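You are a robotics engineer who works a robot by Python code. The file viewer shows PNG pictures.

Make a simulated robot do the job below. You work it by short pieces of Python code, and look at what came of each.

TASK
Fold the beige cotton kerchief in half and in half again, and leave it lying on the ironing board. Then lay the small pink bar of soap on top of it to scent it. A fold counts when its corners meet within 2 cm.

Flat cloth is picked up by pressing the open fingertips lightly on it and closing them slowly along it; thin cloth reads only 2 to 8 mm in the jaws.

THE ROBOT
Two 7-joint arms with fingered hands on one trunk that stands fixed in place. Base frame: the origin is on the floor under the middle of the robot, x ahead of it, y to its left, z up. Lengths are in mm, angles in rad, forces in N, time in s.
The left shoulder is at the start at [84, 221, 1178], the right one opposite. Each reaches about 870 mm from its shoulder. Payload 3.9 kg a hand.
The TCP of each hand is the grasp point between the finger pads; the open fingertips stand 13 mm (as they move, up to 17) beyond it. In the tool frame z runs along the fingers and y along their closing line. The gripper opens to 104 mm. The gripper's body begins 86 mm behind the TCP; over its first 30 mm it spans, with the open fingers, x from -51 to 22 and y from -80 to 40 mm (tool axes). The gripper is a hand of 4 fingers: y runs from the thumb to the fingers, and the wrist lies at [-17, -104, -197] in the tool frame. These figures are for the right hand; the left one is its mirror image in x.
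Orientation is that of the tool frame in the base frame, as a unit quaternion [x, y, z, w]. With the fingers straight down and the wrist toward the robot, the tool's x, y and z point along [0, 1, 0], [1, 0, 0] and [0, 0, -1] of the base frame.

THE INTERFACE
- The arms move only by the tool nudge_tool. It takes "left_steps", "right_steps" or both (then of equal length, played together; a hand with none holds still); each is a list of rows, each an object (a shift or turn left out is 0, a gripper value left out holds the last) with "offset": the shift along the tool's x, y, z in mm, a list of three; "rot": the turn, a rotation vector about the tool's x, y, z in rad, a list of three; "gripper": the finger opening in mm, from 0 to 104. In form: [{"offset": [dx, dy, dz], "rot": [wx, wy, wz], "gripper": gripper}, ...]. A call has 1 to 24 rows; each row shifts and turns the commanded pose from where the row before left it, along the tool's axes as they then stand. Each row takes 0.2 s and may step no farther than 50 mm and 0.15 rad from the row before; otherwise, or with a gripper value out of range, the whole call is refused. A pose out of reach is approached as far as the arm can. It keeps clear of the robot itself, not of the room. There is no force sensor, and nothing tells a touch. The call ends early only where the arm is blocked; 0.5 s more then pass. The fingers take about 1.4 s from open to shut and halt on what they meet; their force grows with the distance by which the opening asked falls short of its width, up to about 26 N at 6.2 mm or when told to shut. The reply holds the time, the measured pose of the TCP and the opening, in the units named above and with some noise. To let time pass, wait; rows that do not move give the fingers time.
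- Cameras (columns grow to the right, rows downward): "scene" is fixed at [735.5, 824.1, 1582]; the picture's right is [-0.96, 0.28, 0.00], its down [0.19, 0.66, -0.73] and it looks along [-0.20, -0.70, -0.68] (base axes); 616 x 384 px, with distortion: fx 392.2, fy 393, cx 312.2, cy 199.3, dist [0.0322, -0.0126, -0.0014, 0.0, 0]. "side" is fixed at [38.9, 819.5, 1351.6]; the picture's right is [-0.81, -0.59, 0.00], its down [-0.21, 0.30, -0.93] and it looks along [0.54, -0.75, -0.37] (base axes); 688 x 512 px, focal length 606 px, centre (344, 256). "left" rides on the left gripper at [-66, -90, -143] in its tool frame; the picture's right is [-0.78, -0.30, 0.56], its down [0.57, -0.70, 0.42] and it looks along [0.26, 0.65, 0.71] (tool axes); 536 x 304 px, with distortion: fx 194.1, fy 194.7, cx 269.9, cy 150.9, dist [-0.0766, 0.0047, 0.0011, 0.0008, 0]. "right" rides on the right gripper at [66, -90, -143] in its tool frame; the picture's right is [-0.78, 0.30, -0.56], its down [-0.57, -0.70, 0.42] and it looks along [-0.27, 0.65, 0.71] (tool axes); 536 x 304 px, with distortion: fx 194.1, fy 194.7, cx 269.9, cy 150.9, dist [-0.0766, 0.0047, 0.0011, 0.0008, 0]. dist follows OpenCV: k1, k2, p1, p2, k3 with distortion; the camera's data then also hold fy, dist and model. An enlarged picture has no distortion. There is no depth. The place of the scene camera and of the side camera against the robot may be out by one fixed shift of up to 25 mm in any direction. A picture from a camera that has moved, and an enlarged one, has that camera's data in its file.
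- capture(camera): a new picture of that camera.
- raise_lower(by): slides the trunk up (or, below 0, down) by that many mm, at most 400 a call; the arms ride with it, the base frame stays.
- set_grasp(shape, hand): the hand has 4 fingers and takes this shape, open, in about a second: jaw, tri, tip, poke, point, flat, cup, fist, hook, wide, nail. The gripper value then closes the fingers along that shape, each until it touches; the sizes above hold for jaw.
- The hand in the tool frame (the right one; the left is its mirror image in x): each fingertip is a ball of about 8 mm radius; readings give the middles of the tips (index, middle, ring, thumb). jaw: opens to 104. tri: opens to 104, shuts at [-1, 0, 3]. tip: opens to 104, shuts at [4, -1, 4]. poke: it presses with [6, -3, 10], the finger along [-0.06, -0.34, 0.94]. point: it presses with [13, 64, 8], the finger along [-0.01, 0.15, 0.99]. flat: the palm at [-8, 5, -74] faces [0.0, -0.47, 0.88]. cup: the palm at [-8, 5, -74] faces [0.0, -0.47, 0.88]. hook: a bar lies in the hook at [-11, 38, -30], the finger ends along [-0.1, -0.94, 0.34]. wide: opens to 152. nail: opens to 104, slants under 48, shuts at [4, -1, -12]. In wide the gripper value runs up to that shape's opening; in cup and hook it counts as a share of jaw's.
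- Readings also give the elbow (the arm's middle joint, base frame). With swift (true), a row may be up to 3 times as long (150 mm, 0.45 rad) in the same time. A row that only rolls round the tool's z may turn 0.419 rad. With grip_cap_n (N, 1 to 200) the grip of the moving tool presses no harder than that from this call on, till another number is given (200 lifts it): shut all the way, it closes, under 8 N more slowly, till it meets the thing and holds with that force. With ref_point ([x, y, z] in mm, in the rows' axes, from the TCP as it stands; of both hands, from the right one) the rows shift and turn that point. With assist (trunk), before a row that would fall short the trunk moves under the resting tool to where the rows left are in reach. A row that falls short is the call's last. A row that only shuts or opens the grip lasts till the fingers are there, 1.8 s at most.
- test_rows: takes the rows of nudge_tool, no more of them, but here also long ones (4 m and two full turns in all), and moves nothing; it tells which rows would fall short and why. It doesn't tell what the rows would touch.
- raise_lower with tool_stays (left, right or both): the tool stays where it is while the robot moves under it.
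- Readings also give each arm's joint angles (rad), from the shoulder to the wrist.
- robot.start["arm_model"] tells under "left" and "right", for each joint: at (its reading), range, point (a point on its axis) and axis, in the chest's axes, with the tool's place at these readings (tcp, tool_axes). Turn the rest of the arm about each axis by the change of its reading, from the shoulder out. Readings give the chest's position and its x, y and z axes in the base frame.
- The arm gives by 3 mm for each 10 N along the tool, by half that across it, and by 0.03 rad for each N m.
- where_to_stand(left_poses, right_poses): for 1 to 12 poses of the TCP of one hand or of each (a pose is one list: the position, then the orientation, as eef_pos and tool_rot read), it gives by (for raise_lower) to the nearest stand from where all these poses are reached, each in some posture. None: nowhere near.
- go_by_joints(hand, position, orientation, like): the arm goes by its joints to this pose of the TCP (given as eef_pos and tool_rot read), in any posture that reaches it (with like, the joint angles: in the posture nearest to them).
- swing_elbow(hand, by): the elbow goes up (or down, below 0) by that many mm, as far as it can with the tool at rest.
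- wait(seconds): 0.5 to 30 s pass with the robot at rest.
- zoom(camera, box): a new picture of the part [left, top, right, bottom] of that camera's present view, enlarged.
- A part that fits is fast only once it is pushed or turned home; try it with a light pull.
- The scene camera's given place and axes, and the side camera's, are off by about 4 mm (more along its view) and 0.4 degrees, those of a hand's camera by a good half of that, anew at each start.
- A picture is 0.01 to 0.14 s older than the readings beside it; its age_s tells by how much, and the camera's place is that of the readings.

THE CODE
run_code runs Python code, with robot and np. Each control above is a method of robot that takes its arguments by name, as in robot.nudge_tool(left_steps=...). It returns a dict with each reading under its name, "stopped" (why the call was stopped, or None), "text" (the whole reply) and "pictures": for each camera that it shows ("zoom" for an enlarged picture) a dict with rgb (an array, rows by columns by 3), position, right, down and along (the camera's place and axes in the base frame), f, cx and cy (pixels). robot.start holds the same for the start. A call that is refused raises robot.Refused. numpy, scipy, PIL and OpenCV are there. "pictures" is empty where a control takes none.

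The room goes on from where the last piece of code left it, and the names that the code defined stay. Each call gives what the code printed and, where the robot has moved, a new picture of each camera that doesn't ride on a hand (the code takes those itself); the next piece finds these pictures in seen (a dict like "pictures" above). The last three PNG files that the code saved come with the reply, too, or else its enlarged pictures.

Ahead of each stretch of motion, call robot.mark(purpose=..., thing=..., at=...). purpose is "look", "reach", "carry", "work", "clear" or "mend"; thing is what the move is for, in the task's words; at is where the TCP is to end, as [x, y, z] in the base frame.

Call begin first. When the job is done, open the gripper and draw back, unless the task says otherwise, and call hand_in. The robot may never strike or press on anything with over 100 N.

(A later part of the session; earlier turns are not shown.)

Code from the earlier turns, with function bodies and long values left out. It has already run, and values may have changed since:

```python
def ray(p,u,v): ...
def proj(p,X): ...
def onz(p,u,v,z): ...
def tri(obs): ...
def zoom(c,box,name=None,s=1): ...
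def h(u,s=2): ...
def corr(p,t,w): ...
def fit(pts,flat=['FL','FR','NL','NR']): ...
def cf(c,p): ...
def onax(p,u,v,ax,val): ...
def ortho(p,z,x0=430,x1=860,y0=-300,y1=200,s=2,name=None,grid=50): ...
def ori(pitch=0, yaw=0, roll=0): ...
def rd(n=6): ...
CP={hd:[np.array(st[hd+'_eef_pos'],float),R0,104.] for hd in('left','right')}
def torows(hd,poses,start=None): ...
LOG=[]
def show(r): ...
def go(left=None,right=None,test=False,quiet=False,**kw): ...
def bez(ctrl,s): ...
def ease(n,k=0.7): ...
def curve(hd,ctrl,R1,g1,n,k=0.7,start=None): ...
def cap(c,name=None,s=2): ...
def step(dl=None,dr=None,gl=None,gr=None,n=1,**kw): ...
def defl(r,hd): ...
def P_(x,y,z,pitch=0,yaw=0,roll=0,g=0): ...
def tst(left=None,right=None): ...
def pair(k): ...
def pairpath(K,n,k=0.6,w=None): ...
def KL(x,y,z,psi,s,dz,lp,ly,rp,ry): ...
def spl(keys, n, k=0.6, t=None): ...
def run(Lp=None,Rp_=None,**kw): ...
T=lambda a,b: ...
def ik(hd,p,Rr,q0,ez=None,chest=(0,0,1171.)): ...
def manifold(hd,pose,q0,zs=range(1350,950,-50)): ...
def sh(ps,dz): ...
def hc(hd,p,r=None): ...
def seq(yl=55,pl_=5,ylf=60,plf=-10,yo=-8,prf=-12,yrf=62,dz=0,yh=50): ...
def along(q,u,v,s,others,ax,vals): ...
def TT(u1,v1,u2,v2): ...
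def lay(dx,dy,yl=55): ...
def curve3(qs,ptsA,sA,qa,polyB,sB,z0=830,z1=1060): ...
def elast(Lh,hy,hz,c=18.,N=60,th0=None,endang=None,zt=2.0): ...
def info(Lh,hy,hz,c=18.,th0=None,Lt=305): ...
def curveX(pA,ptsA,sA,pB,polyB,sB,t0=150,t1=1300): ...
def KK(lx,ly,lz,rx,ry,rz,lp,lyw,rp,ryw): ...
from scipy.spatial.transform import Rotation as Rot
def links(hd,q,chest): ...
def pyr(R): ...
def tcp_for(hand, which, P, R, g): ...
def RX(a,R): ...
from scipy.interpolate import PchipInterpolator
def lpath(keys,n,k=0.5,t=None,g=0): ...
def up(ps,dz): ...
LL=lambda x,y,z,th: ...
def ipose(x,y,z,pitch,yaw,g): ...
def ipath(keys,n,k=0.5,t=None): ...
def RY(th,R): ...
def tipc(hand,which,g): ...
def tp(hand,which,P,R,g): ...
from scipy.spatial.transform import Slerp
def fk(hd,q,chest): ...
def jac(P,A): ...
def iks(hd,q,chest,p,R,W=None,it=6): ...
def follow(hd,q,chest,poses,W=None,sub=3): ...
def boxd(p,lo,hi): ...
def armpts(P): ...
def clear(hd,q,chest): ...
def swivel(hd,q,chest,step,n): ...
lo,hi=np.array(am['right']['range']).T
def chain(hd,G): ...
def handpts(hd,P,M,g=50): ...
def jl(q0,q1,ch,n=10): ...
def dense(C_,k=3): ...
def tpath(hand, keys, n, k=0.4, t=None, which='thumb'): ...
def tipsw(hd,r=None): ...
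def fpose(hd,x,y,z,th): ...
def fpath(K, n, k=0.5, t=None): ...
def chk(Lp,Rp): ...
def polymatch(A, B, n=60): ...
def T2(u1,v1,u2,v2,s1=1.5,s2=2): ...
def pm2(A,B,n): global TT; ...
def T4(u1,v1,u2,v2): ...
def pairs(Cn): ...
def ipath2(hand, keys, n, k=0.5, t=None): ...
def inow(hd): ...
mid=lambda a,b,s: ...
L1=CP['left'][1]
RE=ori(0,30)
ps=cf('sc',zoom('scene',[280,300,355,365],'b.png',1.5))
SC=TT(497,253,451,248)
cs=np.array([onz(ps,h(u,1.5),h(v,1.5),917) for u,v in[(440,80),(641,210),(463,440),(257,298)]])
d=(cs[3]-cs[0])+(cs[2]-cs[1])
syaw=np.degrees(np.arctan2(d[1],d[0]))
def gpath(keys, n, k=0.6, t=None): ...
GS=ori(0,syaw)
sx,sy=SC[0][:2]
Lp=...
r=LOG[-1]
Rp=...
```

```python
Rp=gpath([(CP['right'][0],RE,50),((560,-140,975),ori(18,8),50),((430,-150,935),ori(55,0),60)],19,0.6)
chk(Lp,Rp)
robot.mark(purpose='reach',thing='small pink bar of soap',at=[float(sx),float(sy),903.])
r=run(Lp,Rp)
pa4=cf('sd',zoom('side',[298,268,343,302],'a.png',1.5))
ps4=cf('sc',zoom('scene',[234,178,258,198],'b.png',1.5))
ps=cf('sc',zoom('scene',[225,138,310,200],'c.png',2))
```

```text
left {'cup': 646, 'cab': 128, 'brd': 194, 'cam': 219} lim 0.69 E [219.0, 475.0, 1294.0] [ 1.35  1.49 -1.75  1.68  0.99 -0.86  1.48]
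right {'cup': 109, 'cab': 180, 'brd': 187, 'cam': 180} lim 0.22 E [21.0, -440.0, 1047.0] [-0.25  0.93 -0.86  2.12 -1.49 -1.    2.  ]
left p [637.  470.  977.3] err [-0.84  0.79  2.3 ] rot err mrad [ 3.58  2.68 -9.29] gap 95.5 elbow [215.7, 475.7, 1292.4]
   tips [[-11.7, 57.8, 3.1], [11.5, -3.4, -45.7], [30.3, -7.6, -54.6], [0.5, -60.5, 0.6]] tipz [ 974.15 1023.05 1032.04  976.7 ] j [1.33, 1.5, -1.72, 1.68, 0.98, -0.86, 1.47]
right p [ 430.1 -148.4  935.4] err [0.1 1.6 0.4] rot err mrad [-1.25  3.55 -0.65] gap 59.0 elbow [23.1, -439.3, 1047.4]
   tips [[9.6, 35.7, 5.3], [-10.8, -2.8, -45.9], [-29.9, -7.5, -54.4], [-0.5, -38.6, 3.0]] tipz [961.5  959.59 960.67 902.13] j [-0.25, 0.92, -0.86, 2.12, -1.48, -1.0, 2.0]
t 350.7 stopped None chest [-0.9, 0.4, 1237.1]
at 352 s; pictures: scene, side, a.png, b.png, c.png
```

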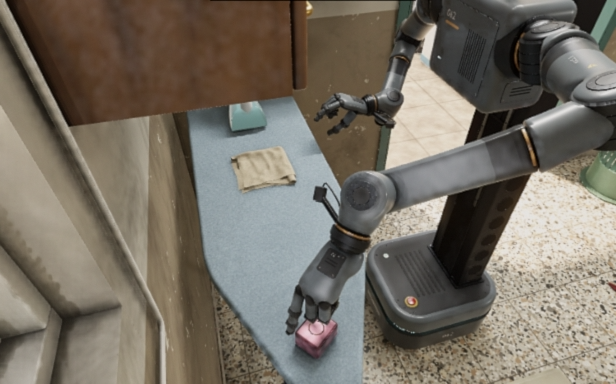

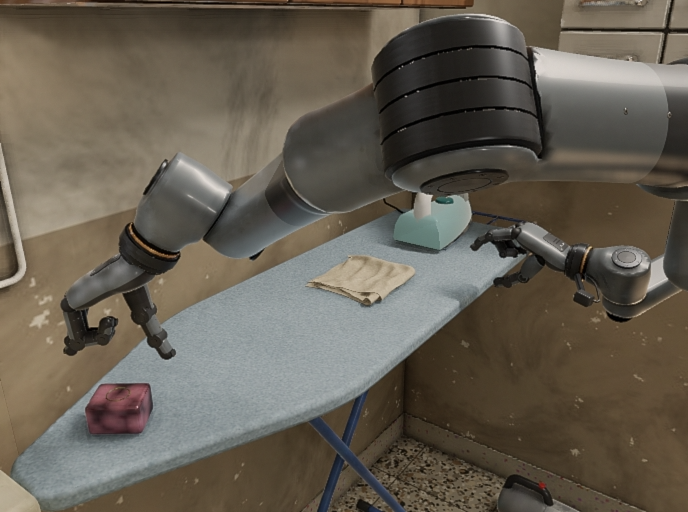

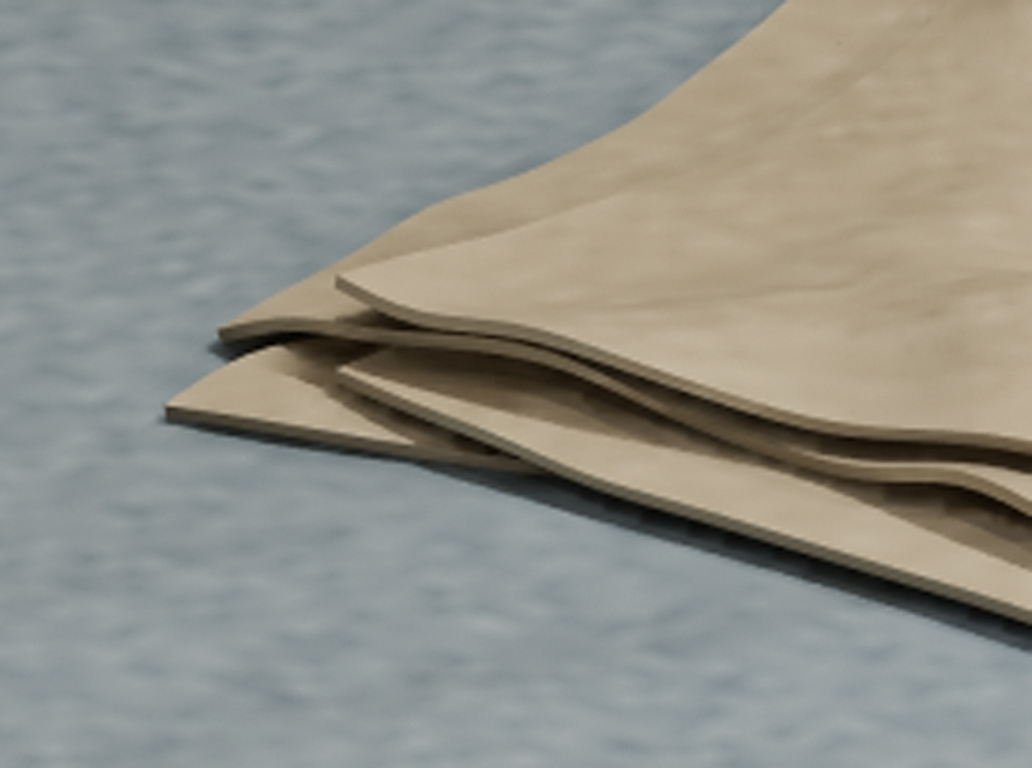

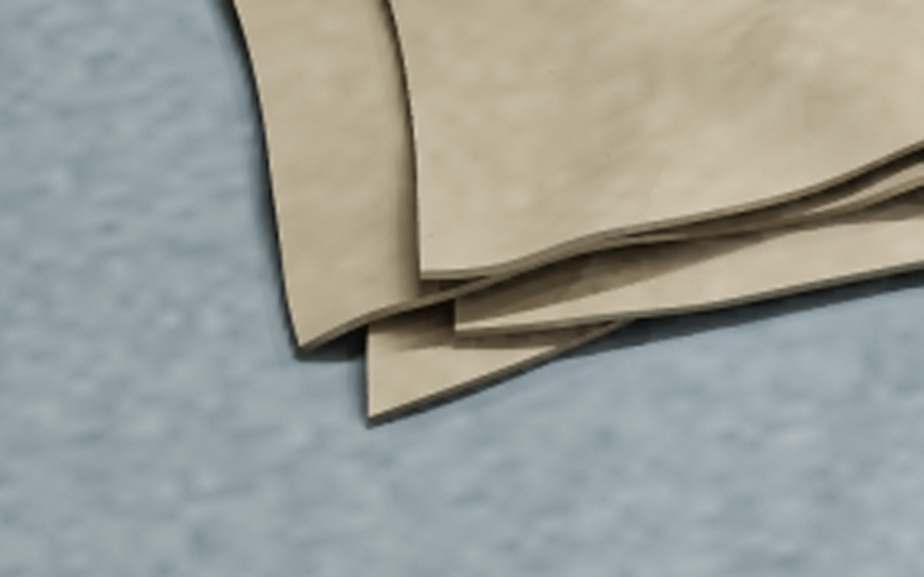

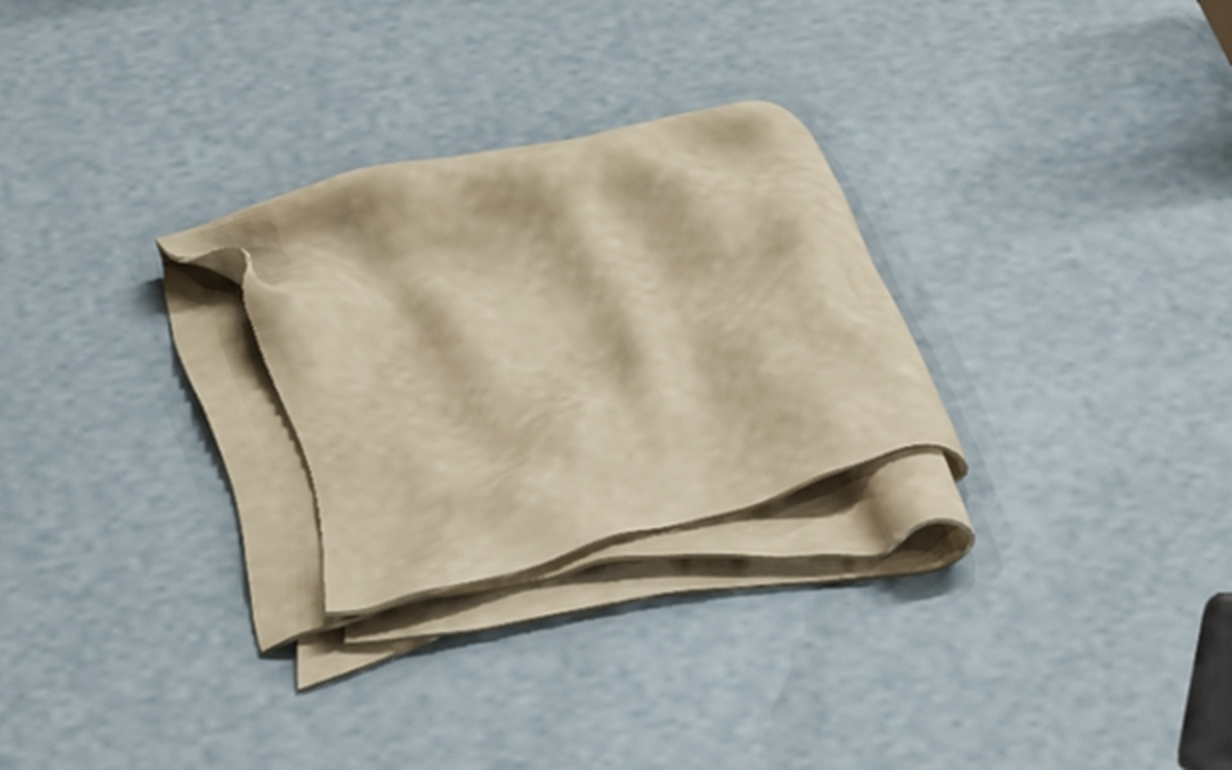

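```python
pairs({'Bf':T4(165,414,368,422),'Tf':T4(338,376,455,332),'Tn':T4(219,336,298,349),'Bn':T4(336,282,420,275)})
pa2=cf('sd',zoom('side',[330,240,375,274]))
print('Fn',tri([(pa2,h(420,1.5),h(345,1.5)),(ps,h(157),h(239))]))
print('outline',[np.round(onz(ps,h(u),h(v),z)).tolist() for u,v,z in[(157,239,892),(770,100,895),(966,465,888),(973,540,890),(298,690,882),(160,278,883),(180,355,883),(225,460,883),(245,560,883)]])
z=zoom('scene',[230,152,252,170],'a.png',1.5)
```

```text
Bf [710.   31.5 881.6] [0.5, 0.5]
Tf [698.4  23.1 885. ] [0.4, 0.4]
Tn [715.7  17.3 882. ] [0.5, 0.5]
Bn [701.1  19.8 891.6] [0.5, 0.5]
{'Bf-Tf': 14.7, 'Bf-Tn': 15.2, 'Bf-Bn': 17.7, 'Tf-Tn': 18.5, 'Tf-Bn': 7.8, 'Tn-Bn': 17.7}
Fn (array([ 717.95, -118.62,  894.05]), [0.1, 0.1])
outline [[718.0, -121.0, 892.0], [570.0, -131.0, 895.0], [557.0, 7.0, 888.0], [563.0, 34.0, 890.0], [710.0, 32.0, 882.0], [719.0, -118.0, 883.0], [718.0, -88.0, 883.0], [714.0, -47.0, 883.0], [715.0, -12.0, 883.0]]
at 354 s; pictures: a.png
```

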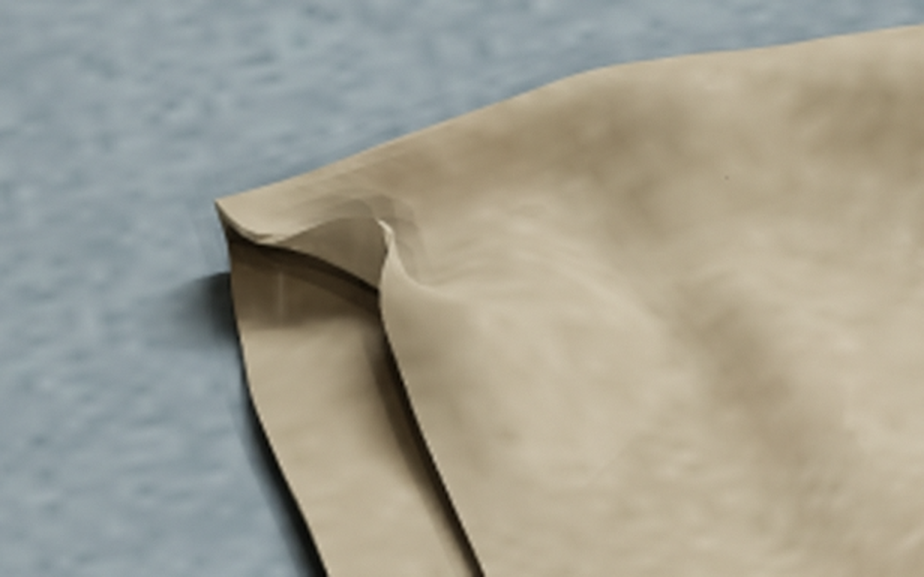

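```python
robot.mark(purpose='reach',thing='small pink bar of soap',at=[float(sx),float(sy),904.])
r=robot.set_grasp(shape='tri',hand='left');LOG.append(r);CP['left'][2]=104.;show(r)
Lp=gpath([(CP['left'][0],GS,104),((sx+0.5,sy-1,940),GS,96),((sx+0.5,sy-0.7,903),GS,84)],6,0.6)
chk(Lp,None)
r=run(Lp,None)
print(tipsw('left'))
a=zoom('side',[40,330,200,450],'a.png',1.5)
b=zoom('scene',[270,285,365,370],'b.png',1.5)
```

```text
left p [637.1 470.  977.3] err [-0.74  0.79  2.3 ] rot err mrad [ 3.58  2.68 -9.29] gap 97.4 elbow [215.7, 475.7, 1292.4]
   tips [[-11.6, 57.5, 2.9], [11.1, 54.6, 5.1], [30.3, -7.6, -54.6], [-0.4, -59.1, 1.4]] tipz [ 974.35  972.25 1032.04  975.9 ] j [1.33, 1.5, -1.72, 1.68, 0.98, -0.86, 1.47]
right p [ 430.1 -148.4  935.3] err [0.1 1.6 0.3] rot err mrad [-1.25  3.55 -0.65] gap 59.0 elbow [23.1, -439.3, 1047.4]
   tips [[9.6, 35.7, 5.3], [-10.8, -2.8, -45.9], [-29.9, -7.5, -54.4], [-0.5, -38.6, 3.0]] tipz [961.4  959.49 960.57 902.03] j [-0.25, 0.92, -0.86, 2.12, -1.48, -1.0, 2.0]
t 354.7 stopped None chest [-0.8, 0.4, 1237.1]
left {'cup': 729, 'cab': 188, 'brd': 175, 'cam': 165} lim 0.8 E [237.0, 469.0, 1262.0] [ 1.21  1.38 -1.76  1.56  0.86 -0.75  1.6 ]
left p [640.9 475.  903.7] err [1.56 0.49 0.7 ] rot err mrad [ 2.68  0.89 -9.29] gap 83.2 elbow [237.1, 469.0, 1264.7]
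   tips [[-10.8, 49.7, 3.8], [11.2, 49.8, 4.1], [30.3, -7.6, -54.6], [0.7, -50.1, 3.3]] tipz [899.91 899.67 958.37 900.36] j [1.24, 1.39, -1.79, 1.57, 0.87, -0.74, 1.59]
right p [ 430.  -148.4  935.3] err [0.  1.6 0.3] rot err mrad [-1.25  3.55 -0.65] gap 59.0 elbow [21.2, -437.6, 1045.7]
   tips [[9.6, 35.7, 5.3], [-10.8, -2.8, -45.9], [-29.9, -7.5, -54.4], [-0.5, -38.6, 3.0]] tipz [961.4  959.49 960.57 902.03] j [-0.26, 0.92, -0.86, 2.13, -1.48, -1.0, 2.0]
t 356.5 stopped None chest [0.5, -1.3, 1235.0]
[[687.36 495.69 899.91]
 [674.43 513.49 899.67]
 [616.9  494.79 958.37]
 [600.08 445.95 900.36]]
at 356 s; pictures: scene, side, a.png, b.png
```

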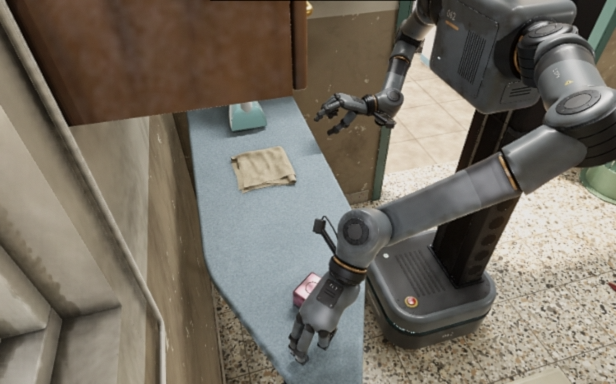

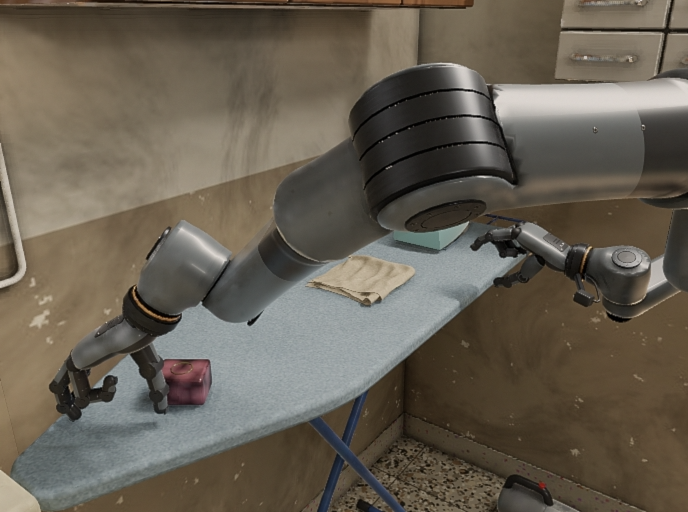

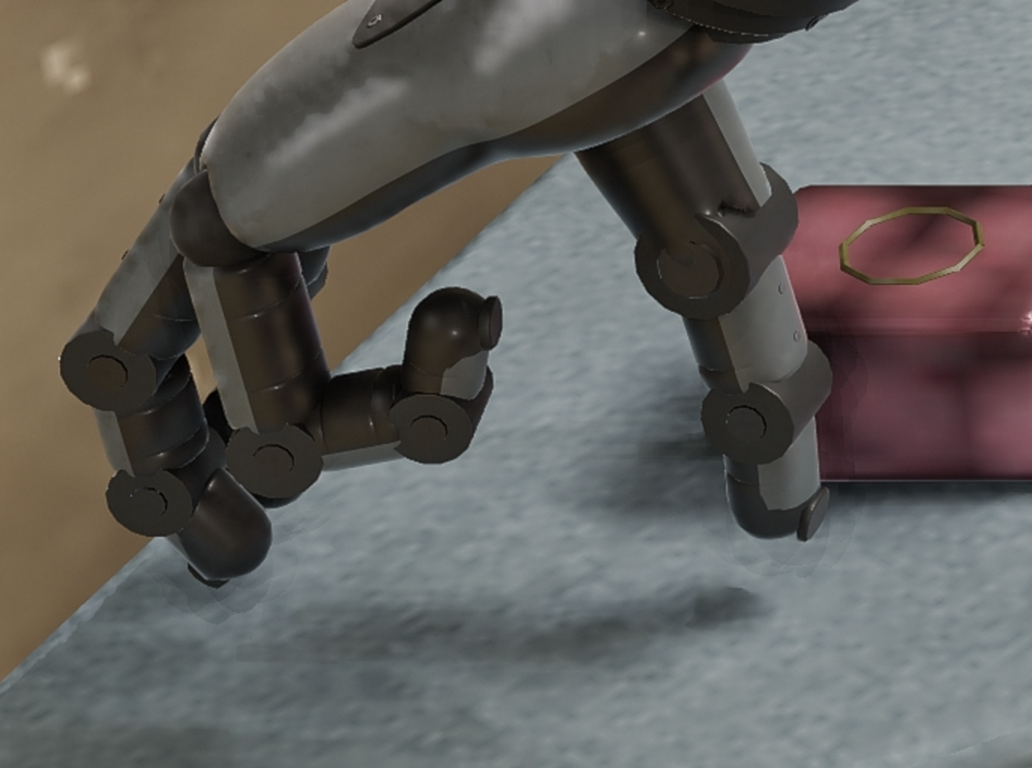

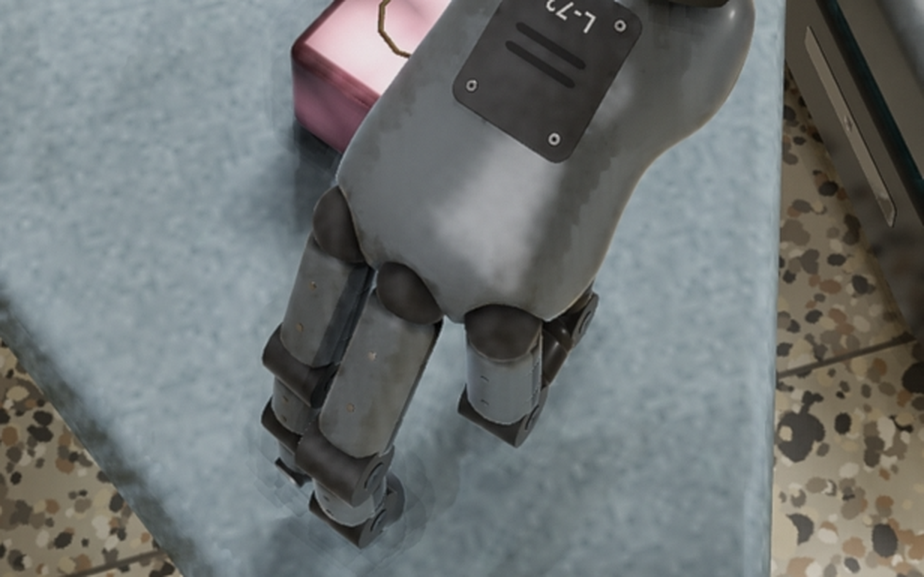

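```python
pa=cf('sd',zoom('side',[140,340,240,420],'a.png',1.5))
ps=cf('sc',zoom('scene',[275,255,350,320],'b.png',1.5))
pl=hc('left',cap('left','c.png',2))
```

```text
at 356 s; pictures: a.png, b.png, c.png
```

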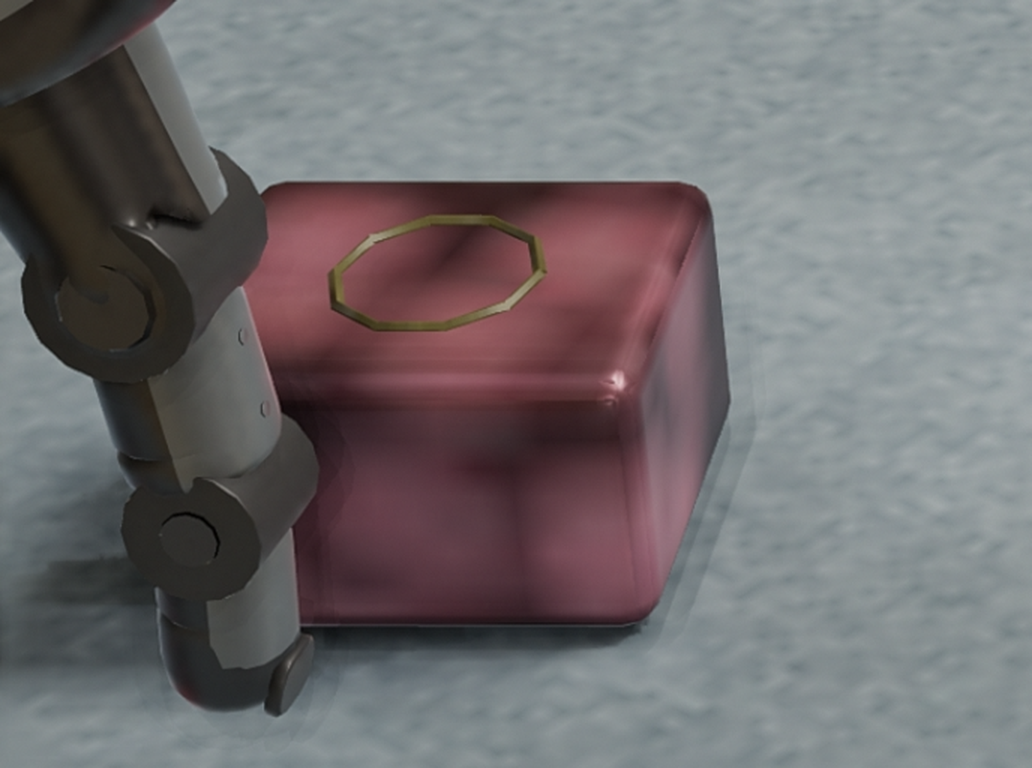

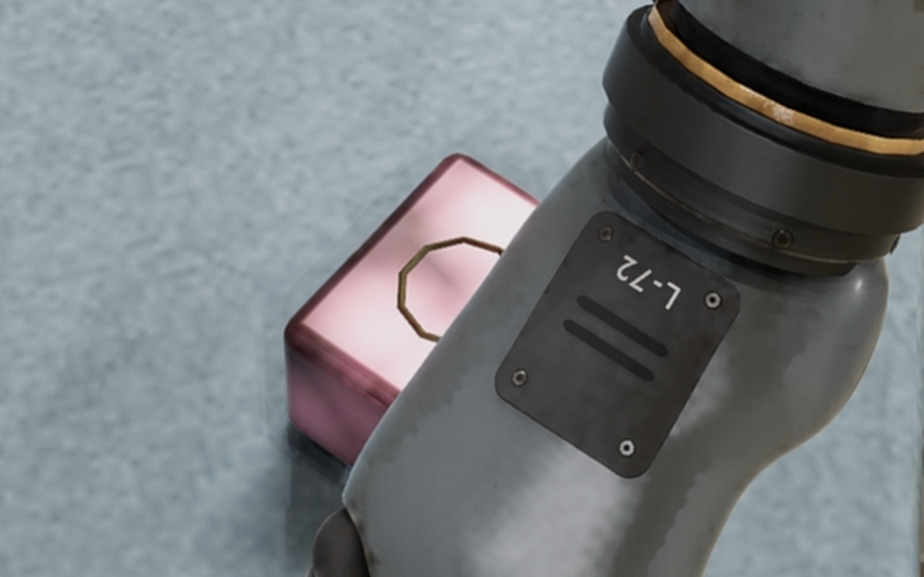

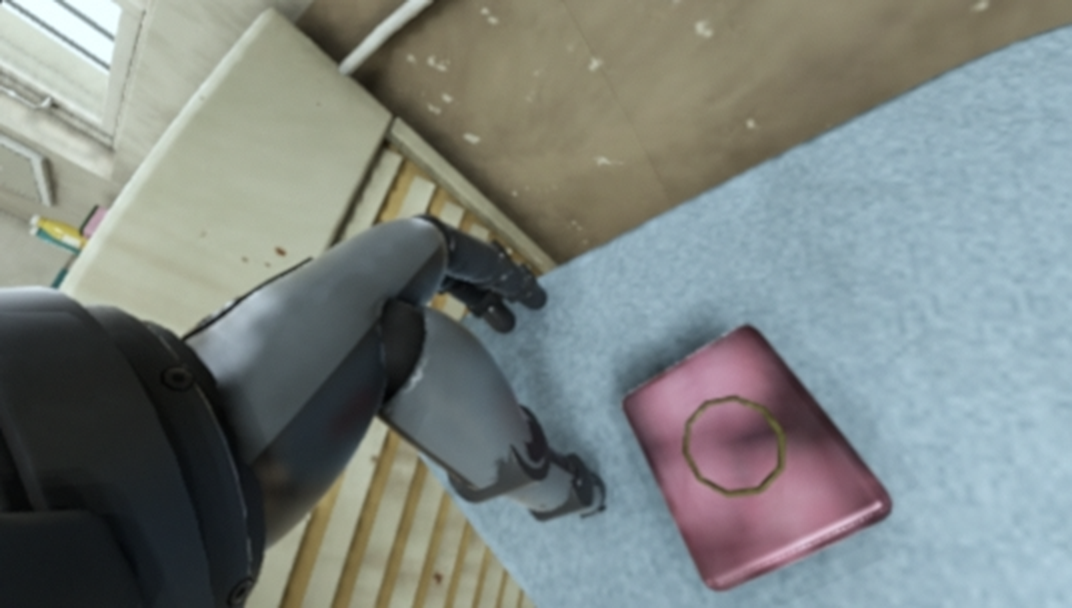

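```python
SC=tri([(pa,h(437,1.5),h(272,1.5)),(ps,h(463,1.5),h(293,1.5)),(pl,h(735),h(445))]);print(SC)
cs=np.array([onz(pl,h(u),h(v),917) for u,v in[(748,323),(893,510),(712,591),(622,403)]]);print(np.round(cs,1),np.linalg.norm(np.diff(np.vstack([cs,cs[:1]]),axis=0),axis=1))
d=(cs[0]-cs[1])+(cs[3]-cs[2]);syaw=np.degrees(np.arctan2(d[1],d[0]));print(syaw)
assert 25<syaw<50 and max(SC[1])<3
sx,sy=SC[0][:2];GS2=ori(0,syaw);p0=CP['left'][0]
Lp=gpath([(p0,GS,84),(p0+[0,-3,36],GS,92),((p0[0]*.5+sx*.5,p0[1]*.5+sy*.5,958),mid(GS,GS2,.5),100),((sx-1,sy+2,940),GS2,96),((sx-1,sy-0.5,903),GS2,84)],12,0.5,t=[0,1.2,2.4,3.6,5])
print([np.round(p[0]).tolist() for p in Lp])
chk(Lp,None)
robot.mark(purpose='mend',thing='small pink bar of soap',at=[float(sx),float(sy),903.])
r=run(Lp,None)
print(tipsw('left'))
a=zoom('side',[100,310,260,430],'a.png',1.5)
pl=hc('left',cap('left','c.png',2))
```

```text
(array([621.95, 390.36, 919.69]), [0.7, 1.0, 1.0])
[[662.7 387.5 917. ]
 [611.6 351.4 917. ]
 [582.1 393.1 917. ]
 [631.8 429.  917. ]] [62.53 51.11 61.28 51.73]
35.5108974011051
[[639.0, 474.0, 912.0], [639.0, 474.0, 924.0], [639.0, 472.0, 935.0], [639.0, 467.0, 945.0], [634.0, 449.0, 955.0], [630.0, 429.0, 958.0], [624.0, 407.0, 952.0], [621.0, 393.0, 942.0], [621.0, 391.0, 932.0], [621.0, 390.0, 921.0], [621.0, 390.0, 911.0], [621.0, 390.0, 903.0]]
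left {'cup': 727, 'cab': 200, 'brd': 175, 'cam': 165} lim 0.68 E [242.0, 464.0, 1267.0] [ 1.26  1.38 -1.79  1.78  0.75 -0.9   1.78]
left p [622.4 389.3 904.3] err [ 1.45 -0.56  1.3 ] rot err mrad [ 4.47 -0.05 -0.43] gap 87.5 elbow [242.7, 465.7, 1267.5]
   tips [[-12.2, 51.9, 4.2], [10.8, 51.6, 3.6], [30.3, -7.6, -54.6], [0.0, -51.3, 2.8]] tipz [900.19 900.88 958.99 901.36] j [1.25, 1.38, -1.77, 1.78, 0.74, -0.91, 1.78]
right p [ 430.  -148.4  935.4] err [0.  1.6 0.4] rot err mrad [-1.25  3.55 -0.65] gap 59.0 elbow [21.2, -437.6, 1045.7]
   tips [[9.6, 35.7, 5.3], [-10.8, -2.8, -45.9], [-29.9, -7.5, -54.4], [-0.5, -38.6, 3.0]] tipz [961.5  959.59 960.67 902.13] j [-0.26, 0.92, -0.86, 2.13, -1.48, -1.0, 2.0]
t 359.4 stopped None chest [0.5, -1.3, 1235.3]
[[671.74 409.51 900.19]
 [658.15 428.06 900.88]
 [598.62 409.32 958.99]
 [580.63 359.53 901.36]]
at 359 s; pictures: scene, side, a.png, c.png
```

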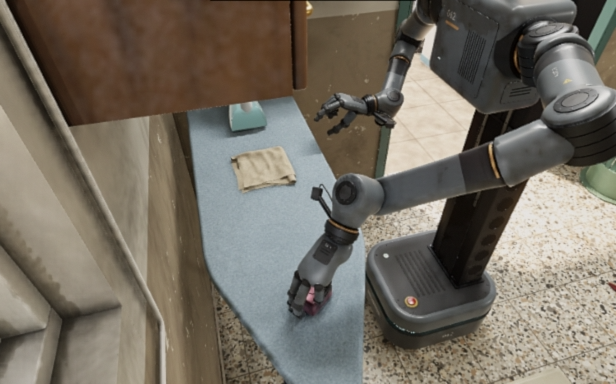

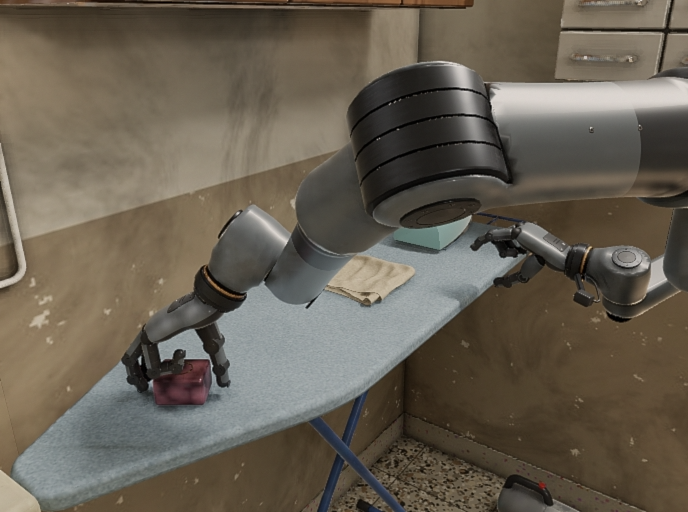

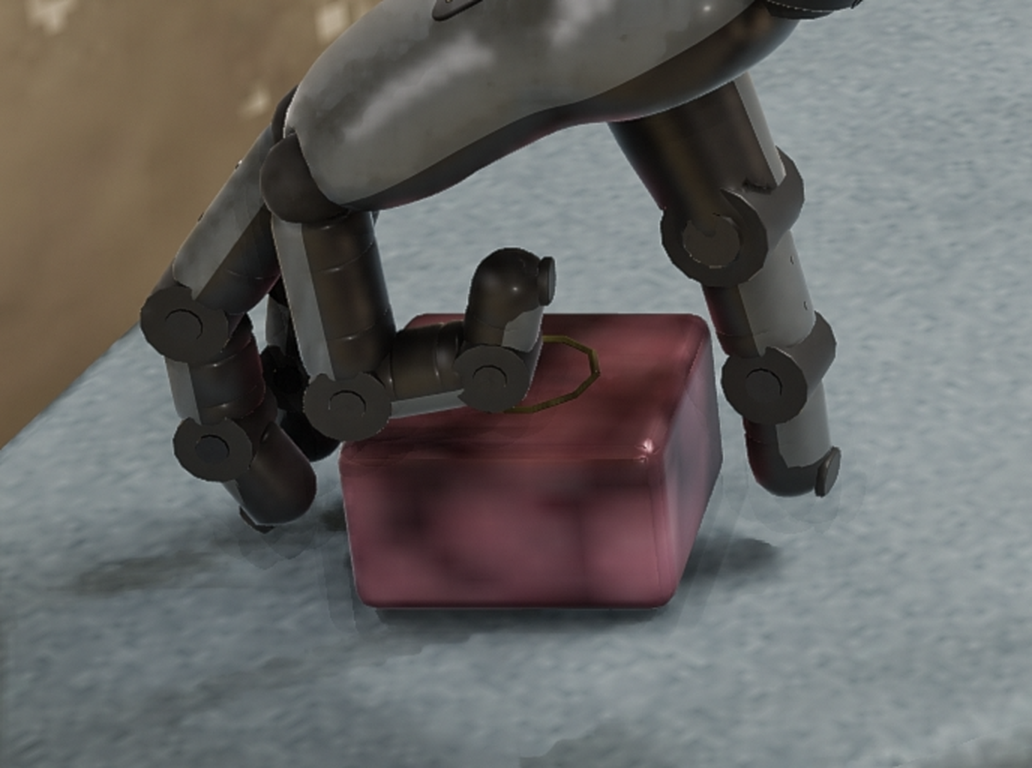

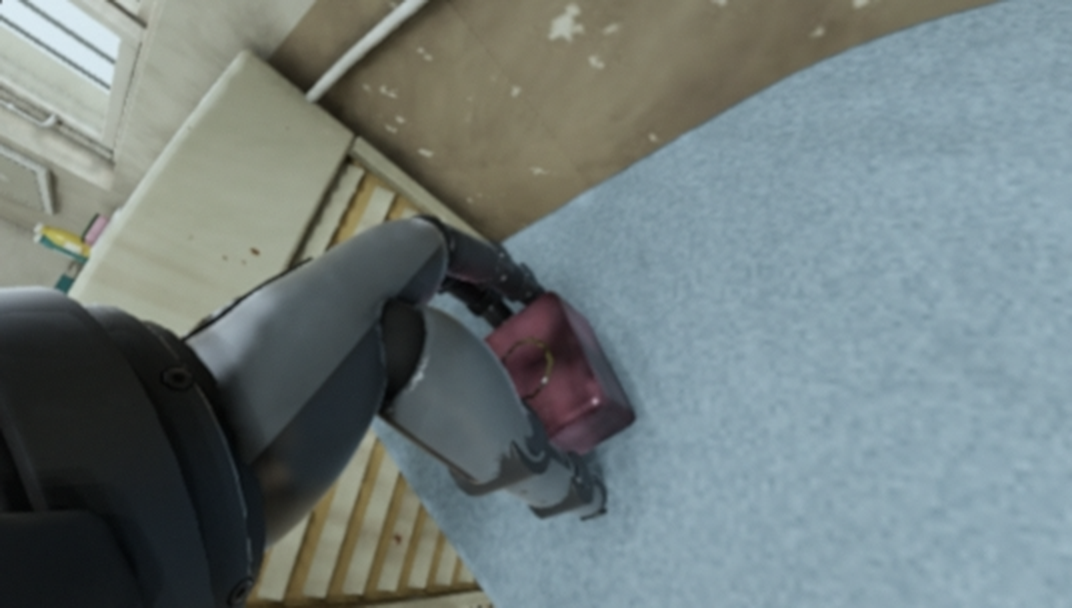

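```python
p0=CP['left'][0]
robot.mark(purpose='reach',thing='small pink bar of soap',at=[float(x) for x in p0])
r=run([(p0,GS2,0.)],None,grip_cap_n=12)
a=zoom('side',[100,310,260,430],'a.png',1.5)
b=zoom('left',[5,85,85,150],'b.png',1.5)
```

```text
left p [622.6 389.2 904.5] err [ 1.65 -0.66  1.5 ] rot err mrad [ 4.47 -0.05 -0.43] gap 60.5 elbow [242.7, 465.7, 1267.5]
   tips [[-10.1, 39.4, 4.6], [10.5, 38.4, 4.0], [29.9, -6.8, -59.3], [0.0, -38.4, 2.4]] tipz [899.97 900.64 963.89 902.  ] j [1.25, 1.38, -1.77, 1.78, 0.74, -0.91, 1.77]
right p [ 430.1 -148.4  935.3] err [0.1 1.6 0.3] rot err mrad [-1.25  3.55 -0.65] gap 59.0 elbow [21.2, -437.6, 1045.7]
   tips [[9.6, 35.7, 5.3], [-10.8, -2.8, -45.9], [-29.9, -7.5, -54.4], [-0.5, -38.6, 3.0]] tipz [961.4  959.49 960.57 902.03] j [-0.26, 0.92, -0.86, 2.13, -1.48, -1.0, 2.0]
t 361.5 stopped None chest [0.6, -1.3, 1235.3]
at 361 s; pictures: scene, side, a.png, b.png
```

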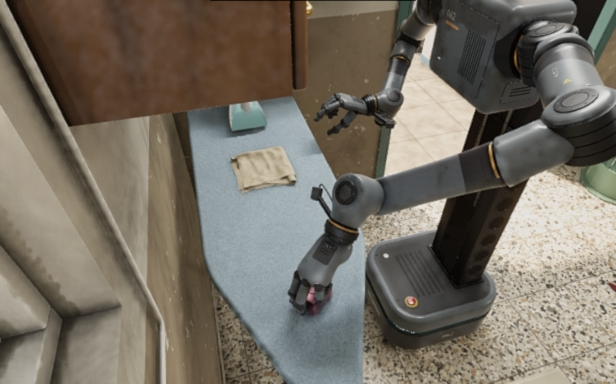

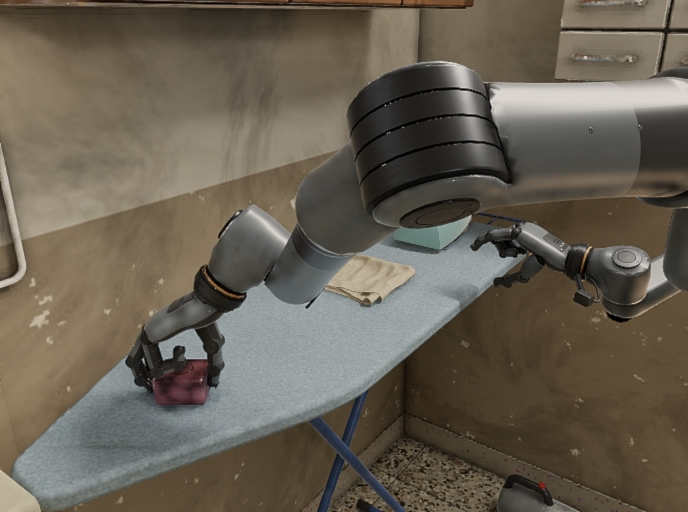

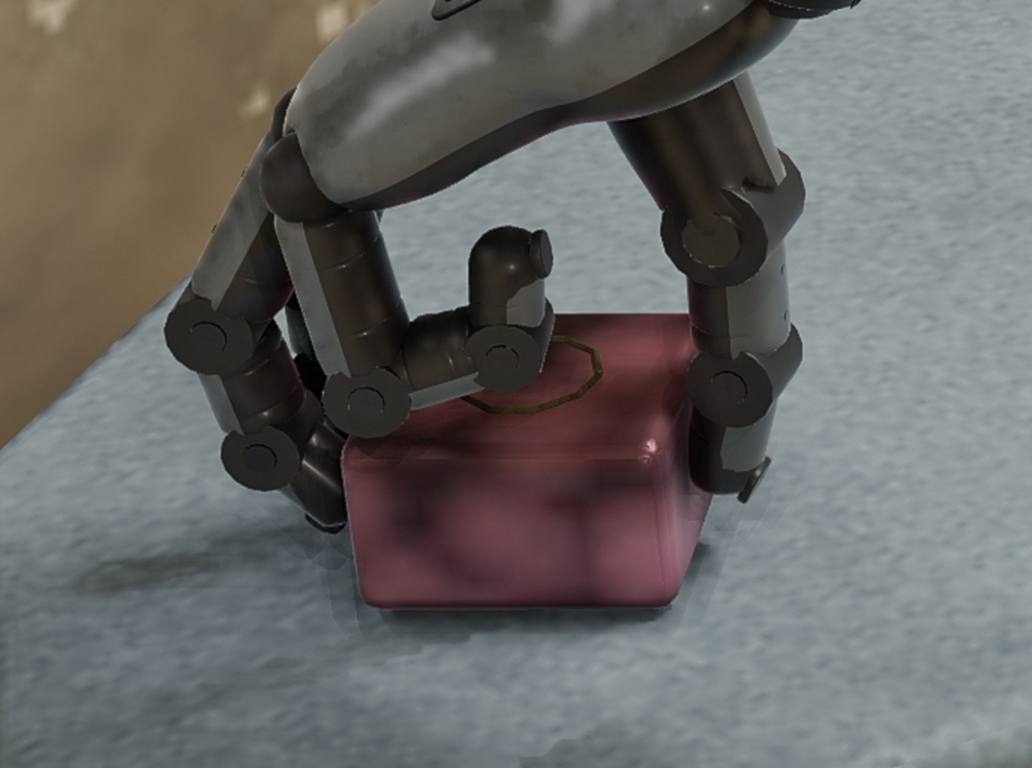

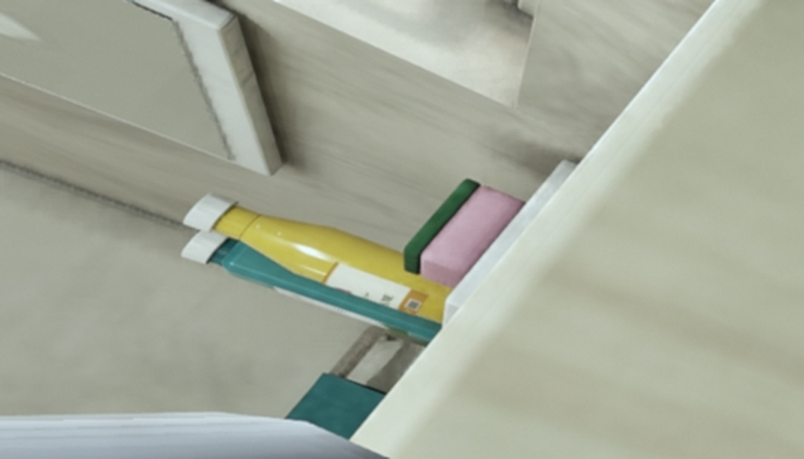

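```python
GP=ori(0,2)
Lp=gpath([(p0,GS2,0),(p0+[0,-6,38],mid(GS2,GP,.02),0),((628,290,975),mid(GS2,GP,.3),0),((638,40,975),mid(GS2,GP,.85),0),((642,-42,952),GP,0),((642,-49,933),GP,0)],20,0.6,t=[0,65,175,400,500,550])
chk(Lp,None)
robot.mark(purpose='carry',thing='small pink bar of soap',at=[642.,-49.,909.])
r=run(Lp,None)
pa=cf('sd',zoom('side',[295,220,425,315],'a.png',1.5))
pl=hc('left',zoom('left',[180,80,460,304],'b.png',2))
ps=cf('sc',zoom('scene',[225,138,310,200],'c.png',1.5))
```

```text
left {'cup': 487, 'cab': 186, 'brd': 184, 'cam': 174} lim 0.57 E [378.0, 259.0, 1236.0] [ 1.48  0.53 -1.69  1.54  0.84 -1.09  1.67]
left p [639.4 -47.6 934. ] err [-2.6  1.4  1. ] rot err mrad [-1.39 -1.44 -0.96] gap 60.8 elbow [377.6, 260.7, 1238.6]
   tips [[-10.1, 39.4, 4.6], [10.5, 38.4, 4.0], [29.8, -5.0, -64.2], [0.0, -38.4, 2.4]] tipz [929.47 930.04 998.15 931.55] j [1.49, 0.52, -1.7, 1.55, 0.84, -1.09, 1.68]
right p [ 429.4 -149.7  935.8] err [-0.6  0.3  0.8] rot err mrad [-1.25  3.55 -0.65] gap 59.0 elbow [21.9, -436.2, 1047.6]
   tips [[9.6, 35.7, 5.3], [-10.8, -2.8, -45.9], [-29.9, -7.5, -54.4], [-0.5, -38.6, 3.0]] tipz [961.9  959.99 961.07 902.53] j [-0.26, 0.93, -0.86, 2.12, -1.48, -1.0, 2.0]
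t 366.1 stopped None chest [-0.3, -0.2, 1236.9]
at 366 s; pictures: scene, side, a.png, b.png, c.png
```

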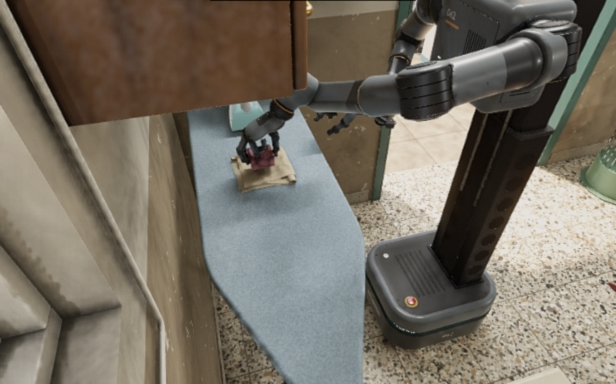

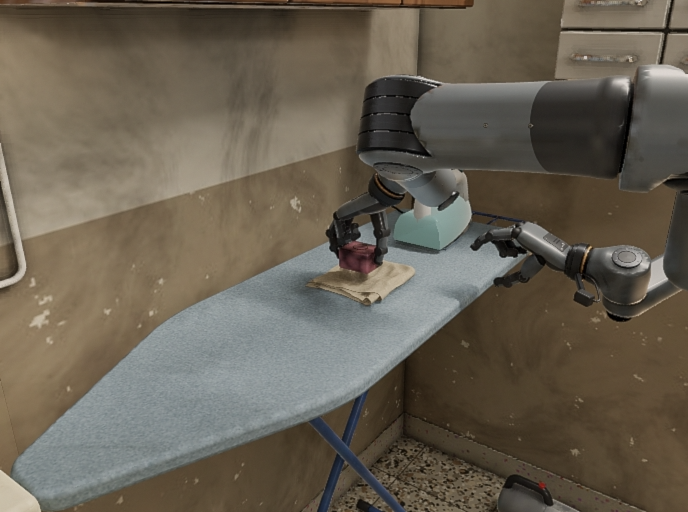

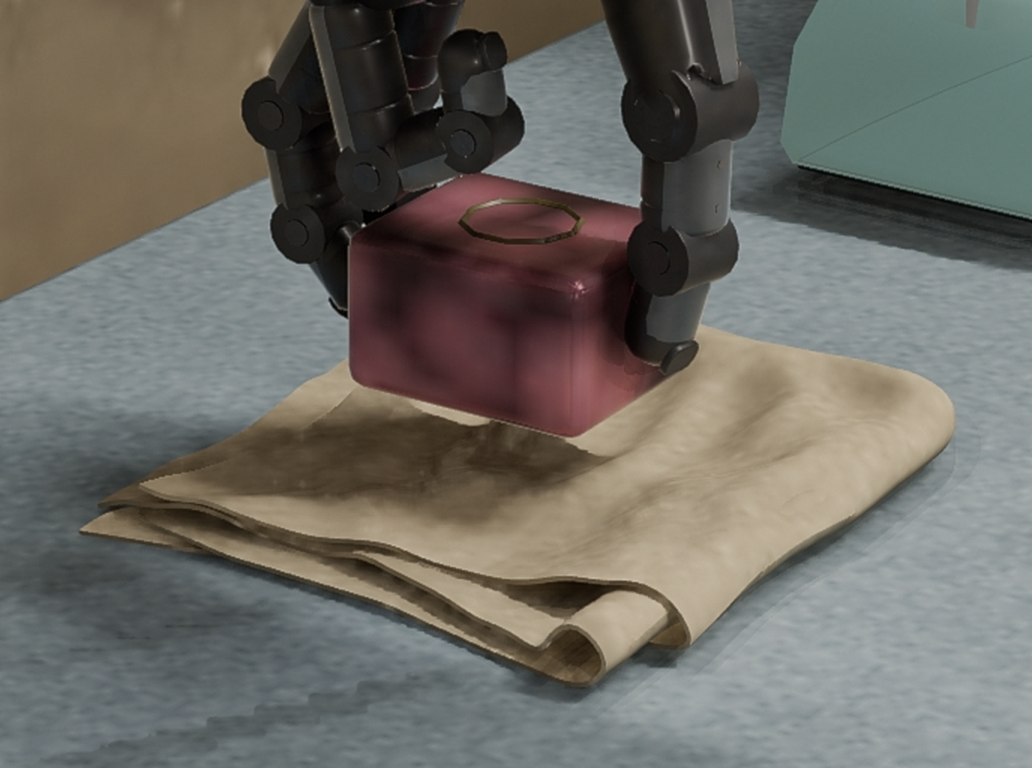

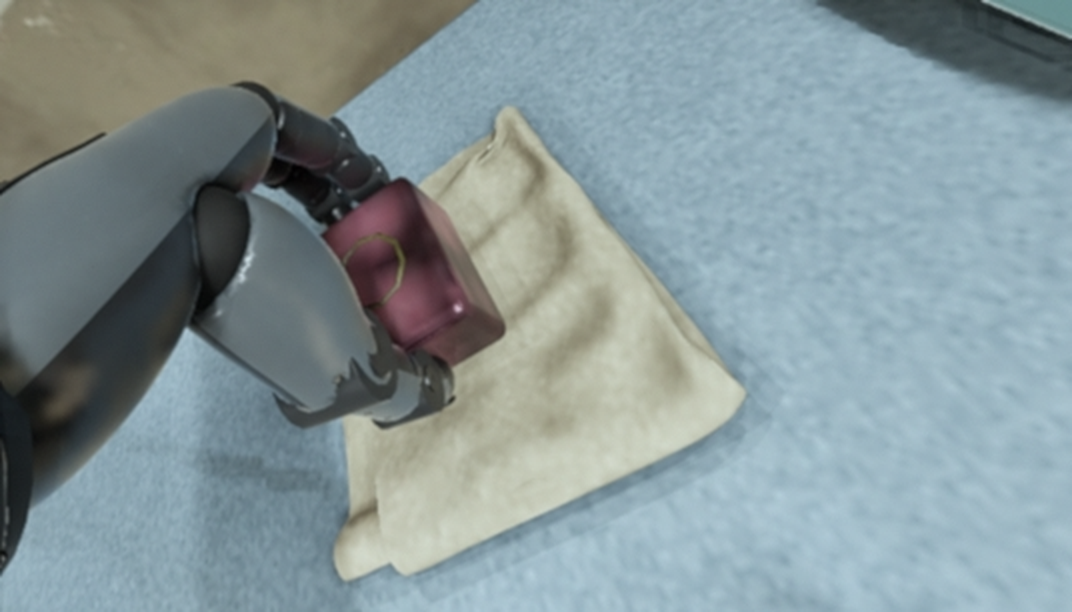

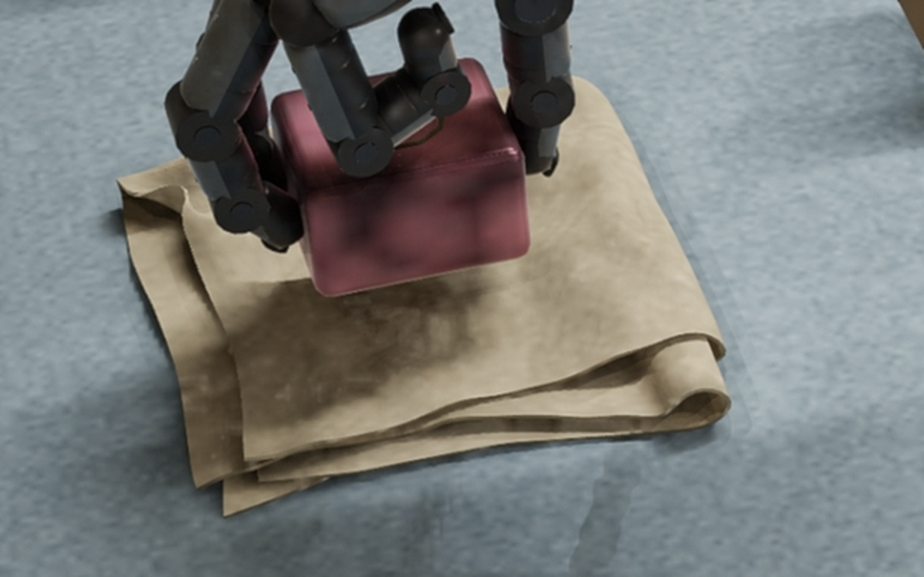

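```python
print('state',CP['left'][0],LOG[-1]['left_eef_pos'],LOG[-1]['time_s'])
c1=TT(573,436,527,255);c2=TT(353,381,322,295);print('soap bottom corners',c1,c2)
assert abs(CP['left'][0][2]-933)<1 and 905<c1[0][2]<917 and 905<c2[0][2]<917
Lp=[(np.array([642,-49,z]),GP,0.) for z in(928,920,914,910.5,908.7)]
robot.mark(purpose='carry',thing='small pink bar of soap',at=[642.,-49.,909.])
r=run(Lp,None)
pa=cf('sd',zoom('side',[295,220,425,315],'a.png',1.5))
pa4=cf('sd',zoom('side',[298,268,343,302],'b.png',1.5))
ps4=cf('sc',zoom('scene',[234,178,258,198],'c.png',1.5))
```

```text
state [642. -49. 933.] [639.4, -47.6, 934.0] 366.1
soap bottom corners (array([608.33, -23.27, 912.55]), [0.6, 0.6]) (array([669.34, -21.75, 912.15]), [0.4, 0.4])
left p [640.6 -48.7 909.5] err [-1.4  0.3  0.8] rot err mrad [ 0.    0.   -3.79] gap 60.8 elbow [375.5, 250.8, 1223.9]
   tips [[-10.1, 39.4, 4.6], [10.5, 38.4, 4.0], [29.8, -5.0, -64.2], [0.0, -38.4, 2.4]] tipz [904.9 905.5 973.7 907.1] j [1.44, 0.49, -1.72, 1.5, 0.8, -1.06, 1.69]
right p [ 429.5 -149.7  935.9] err [-0.5  0.3  0.9] rot err mrad [-1.25  3.55 -0.65] gap 59.0 elbow [21.9, -436.2, 1047.6]
   tips [[9.6, 35.7, 5.3], [-10.8, -2.8, -45.9], [-29.9, -7.5, -54.4], [-0.5, -38.6, 3.0]] tipz [962.   960.09 961.17 902.63] j [-0.26, 0.93, -0.86, 2.12, -1.48, -1.0, 2.0]
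t 367.6 stopped None chest [-0.2, -0.2, 1236.9]
at 368 s; pictures: scene, side, a.png, b.png, c.png
```

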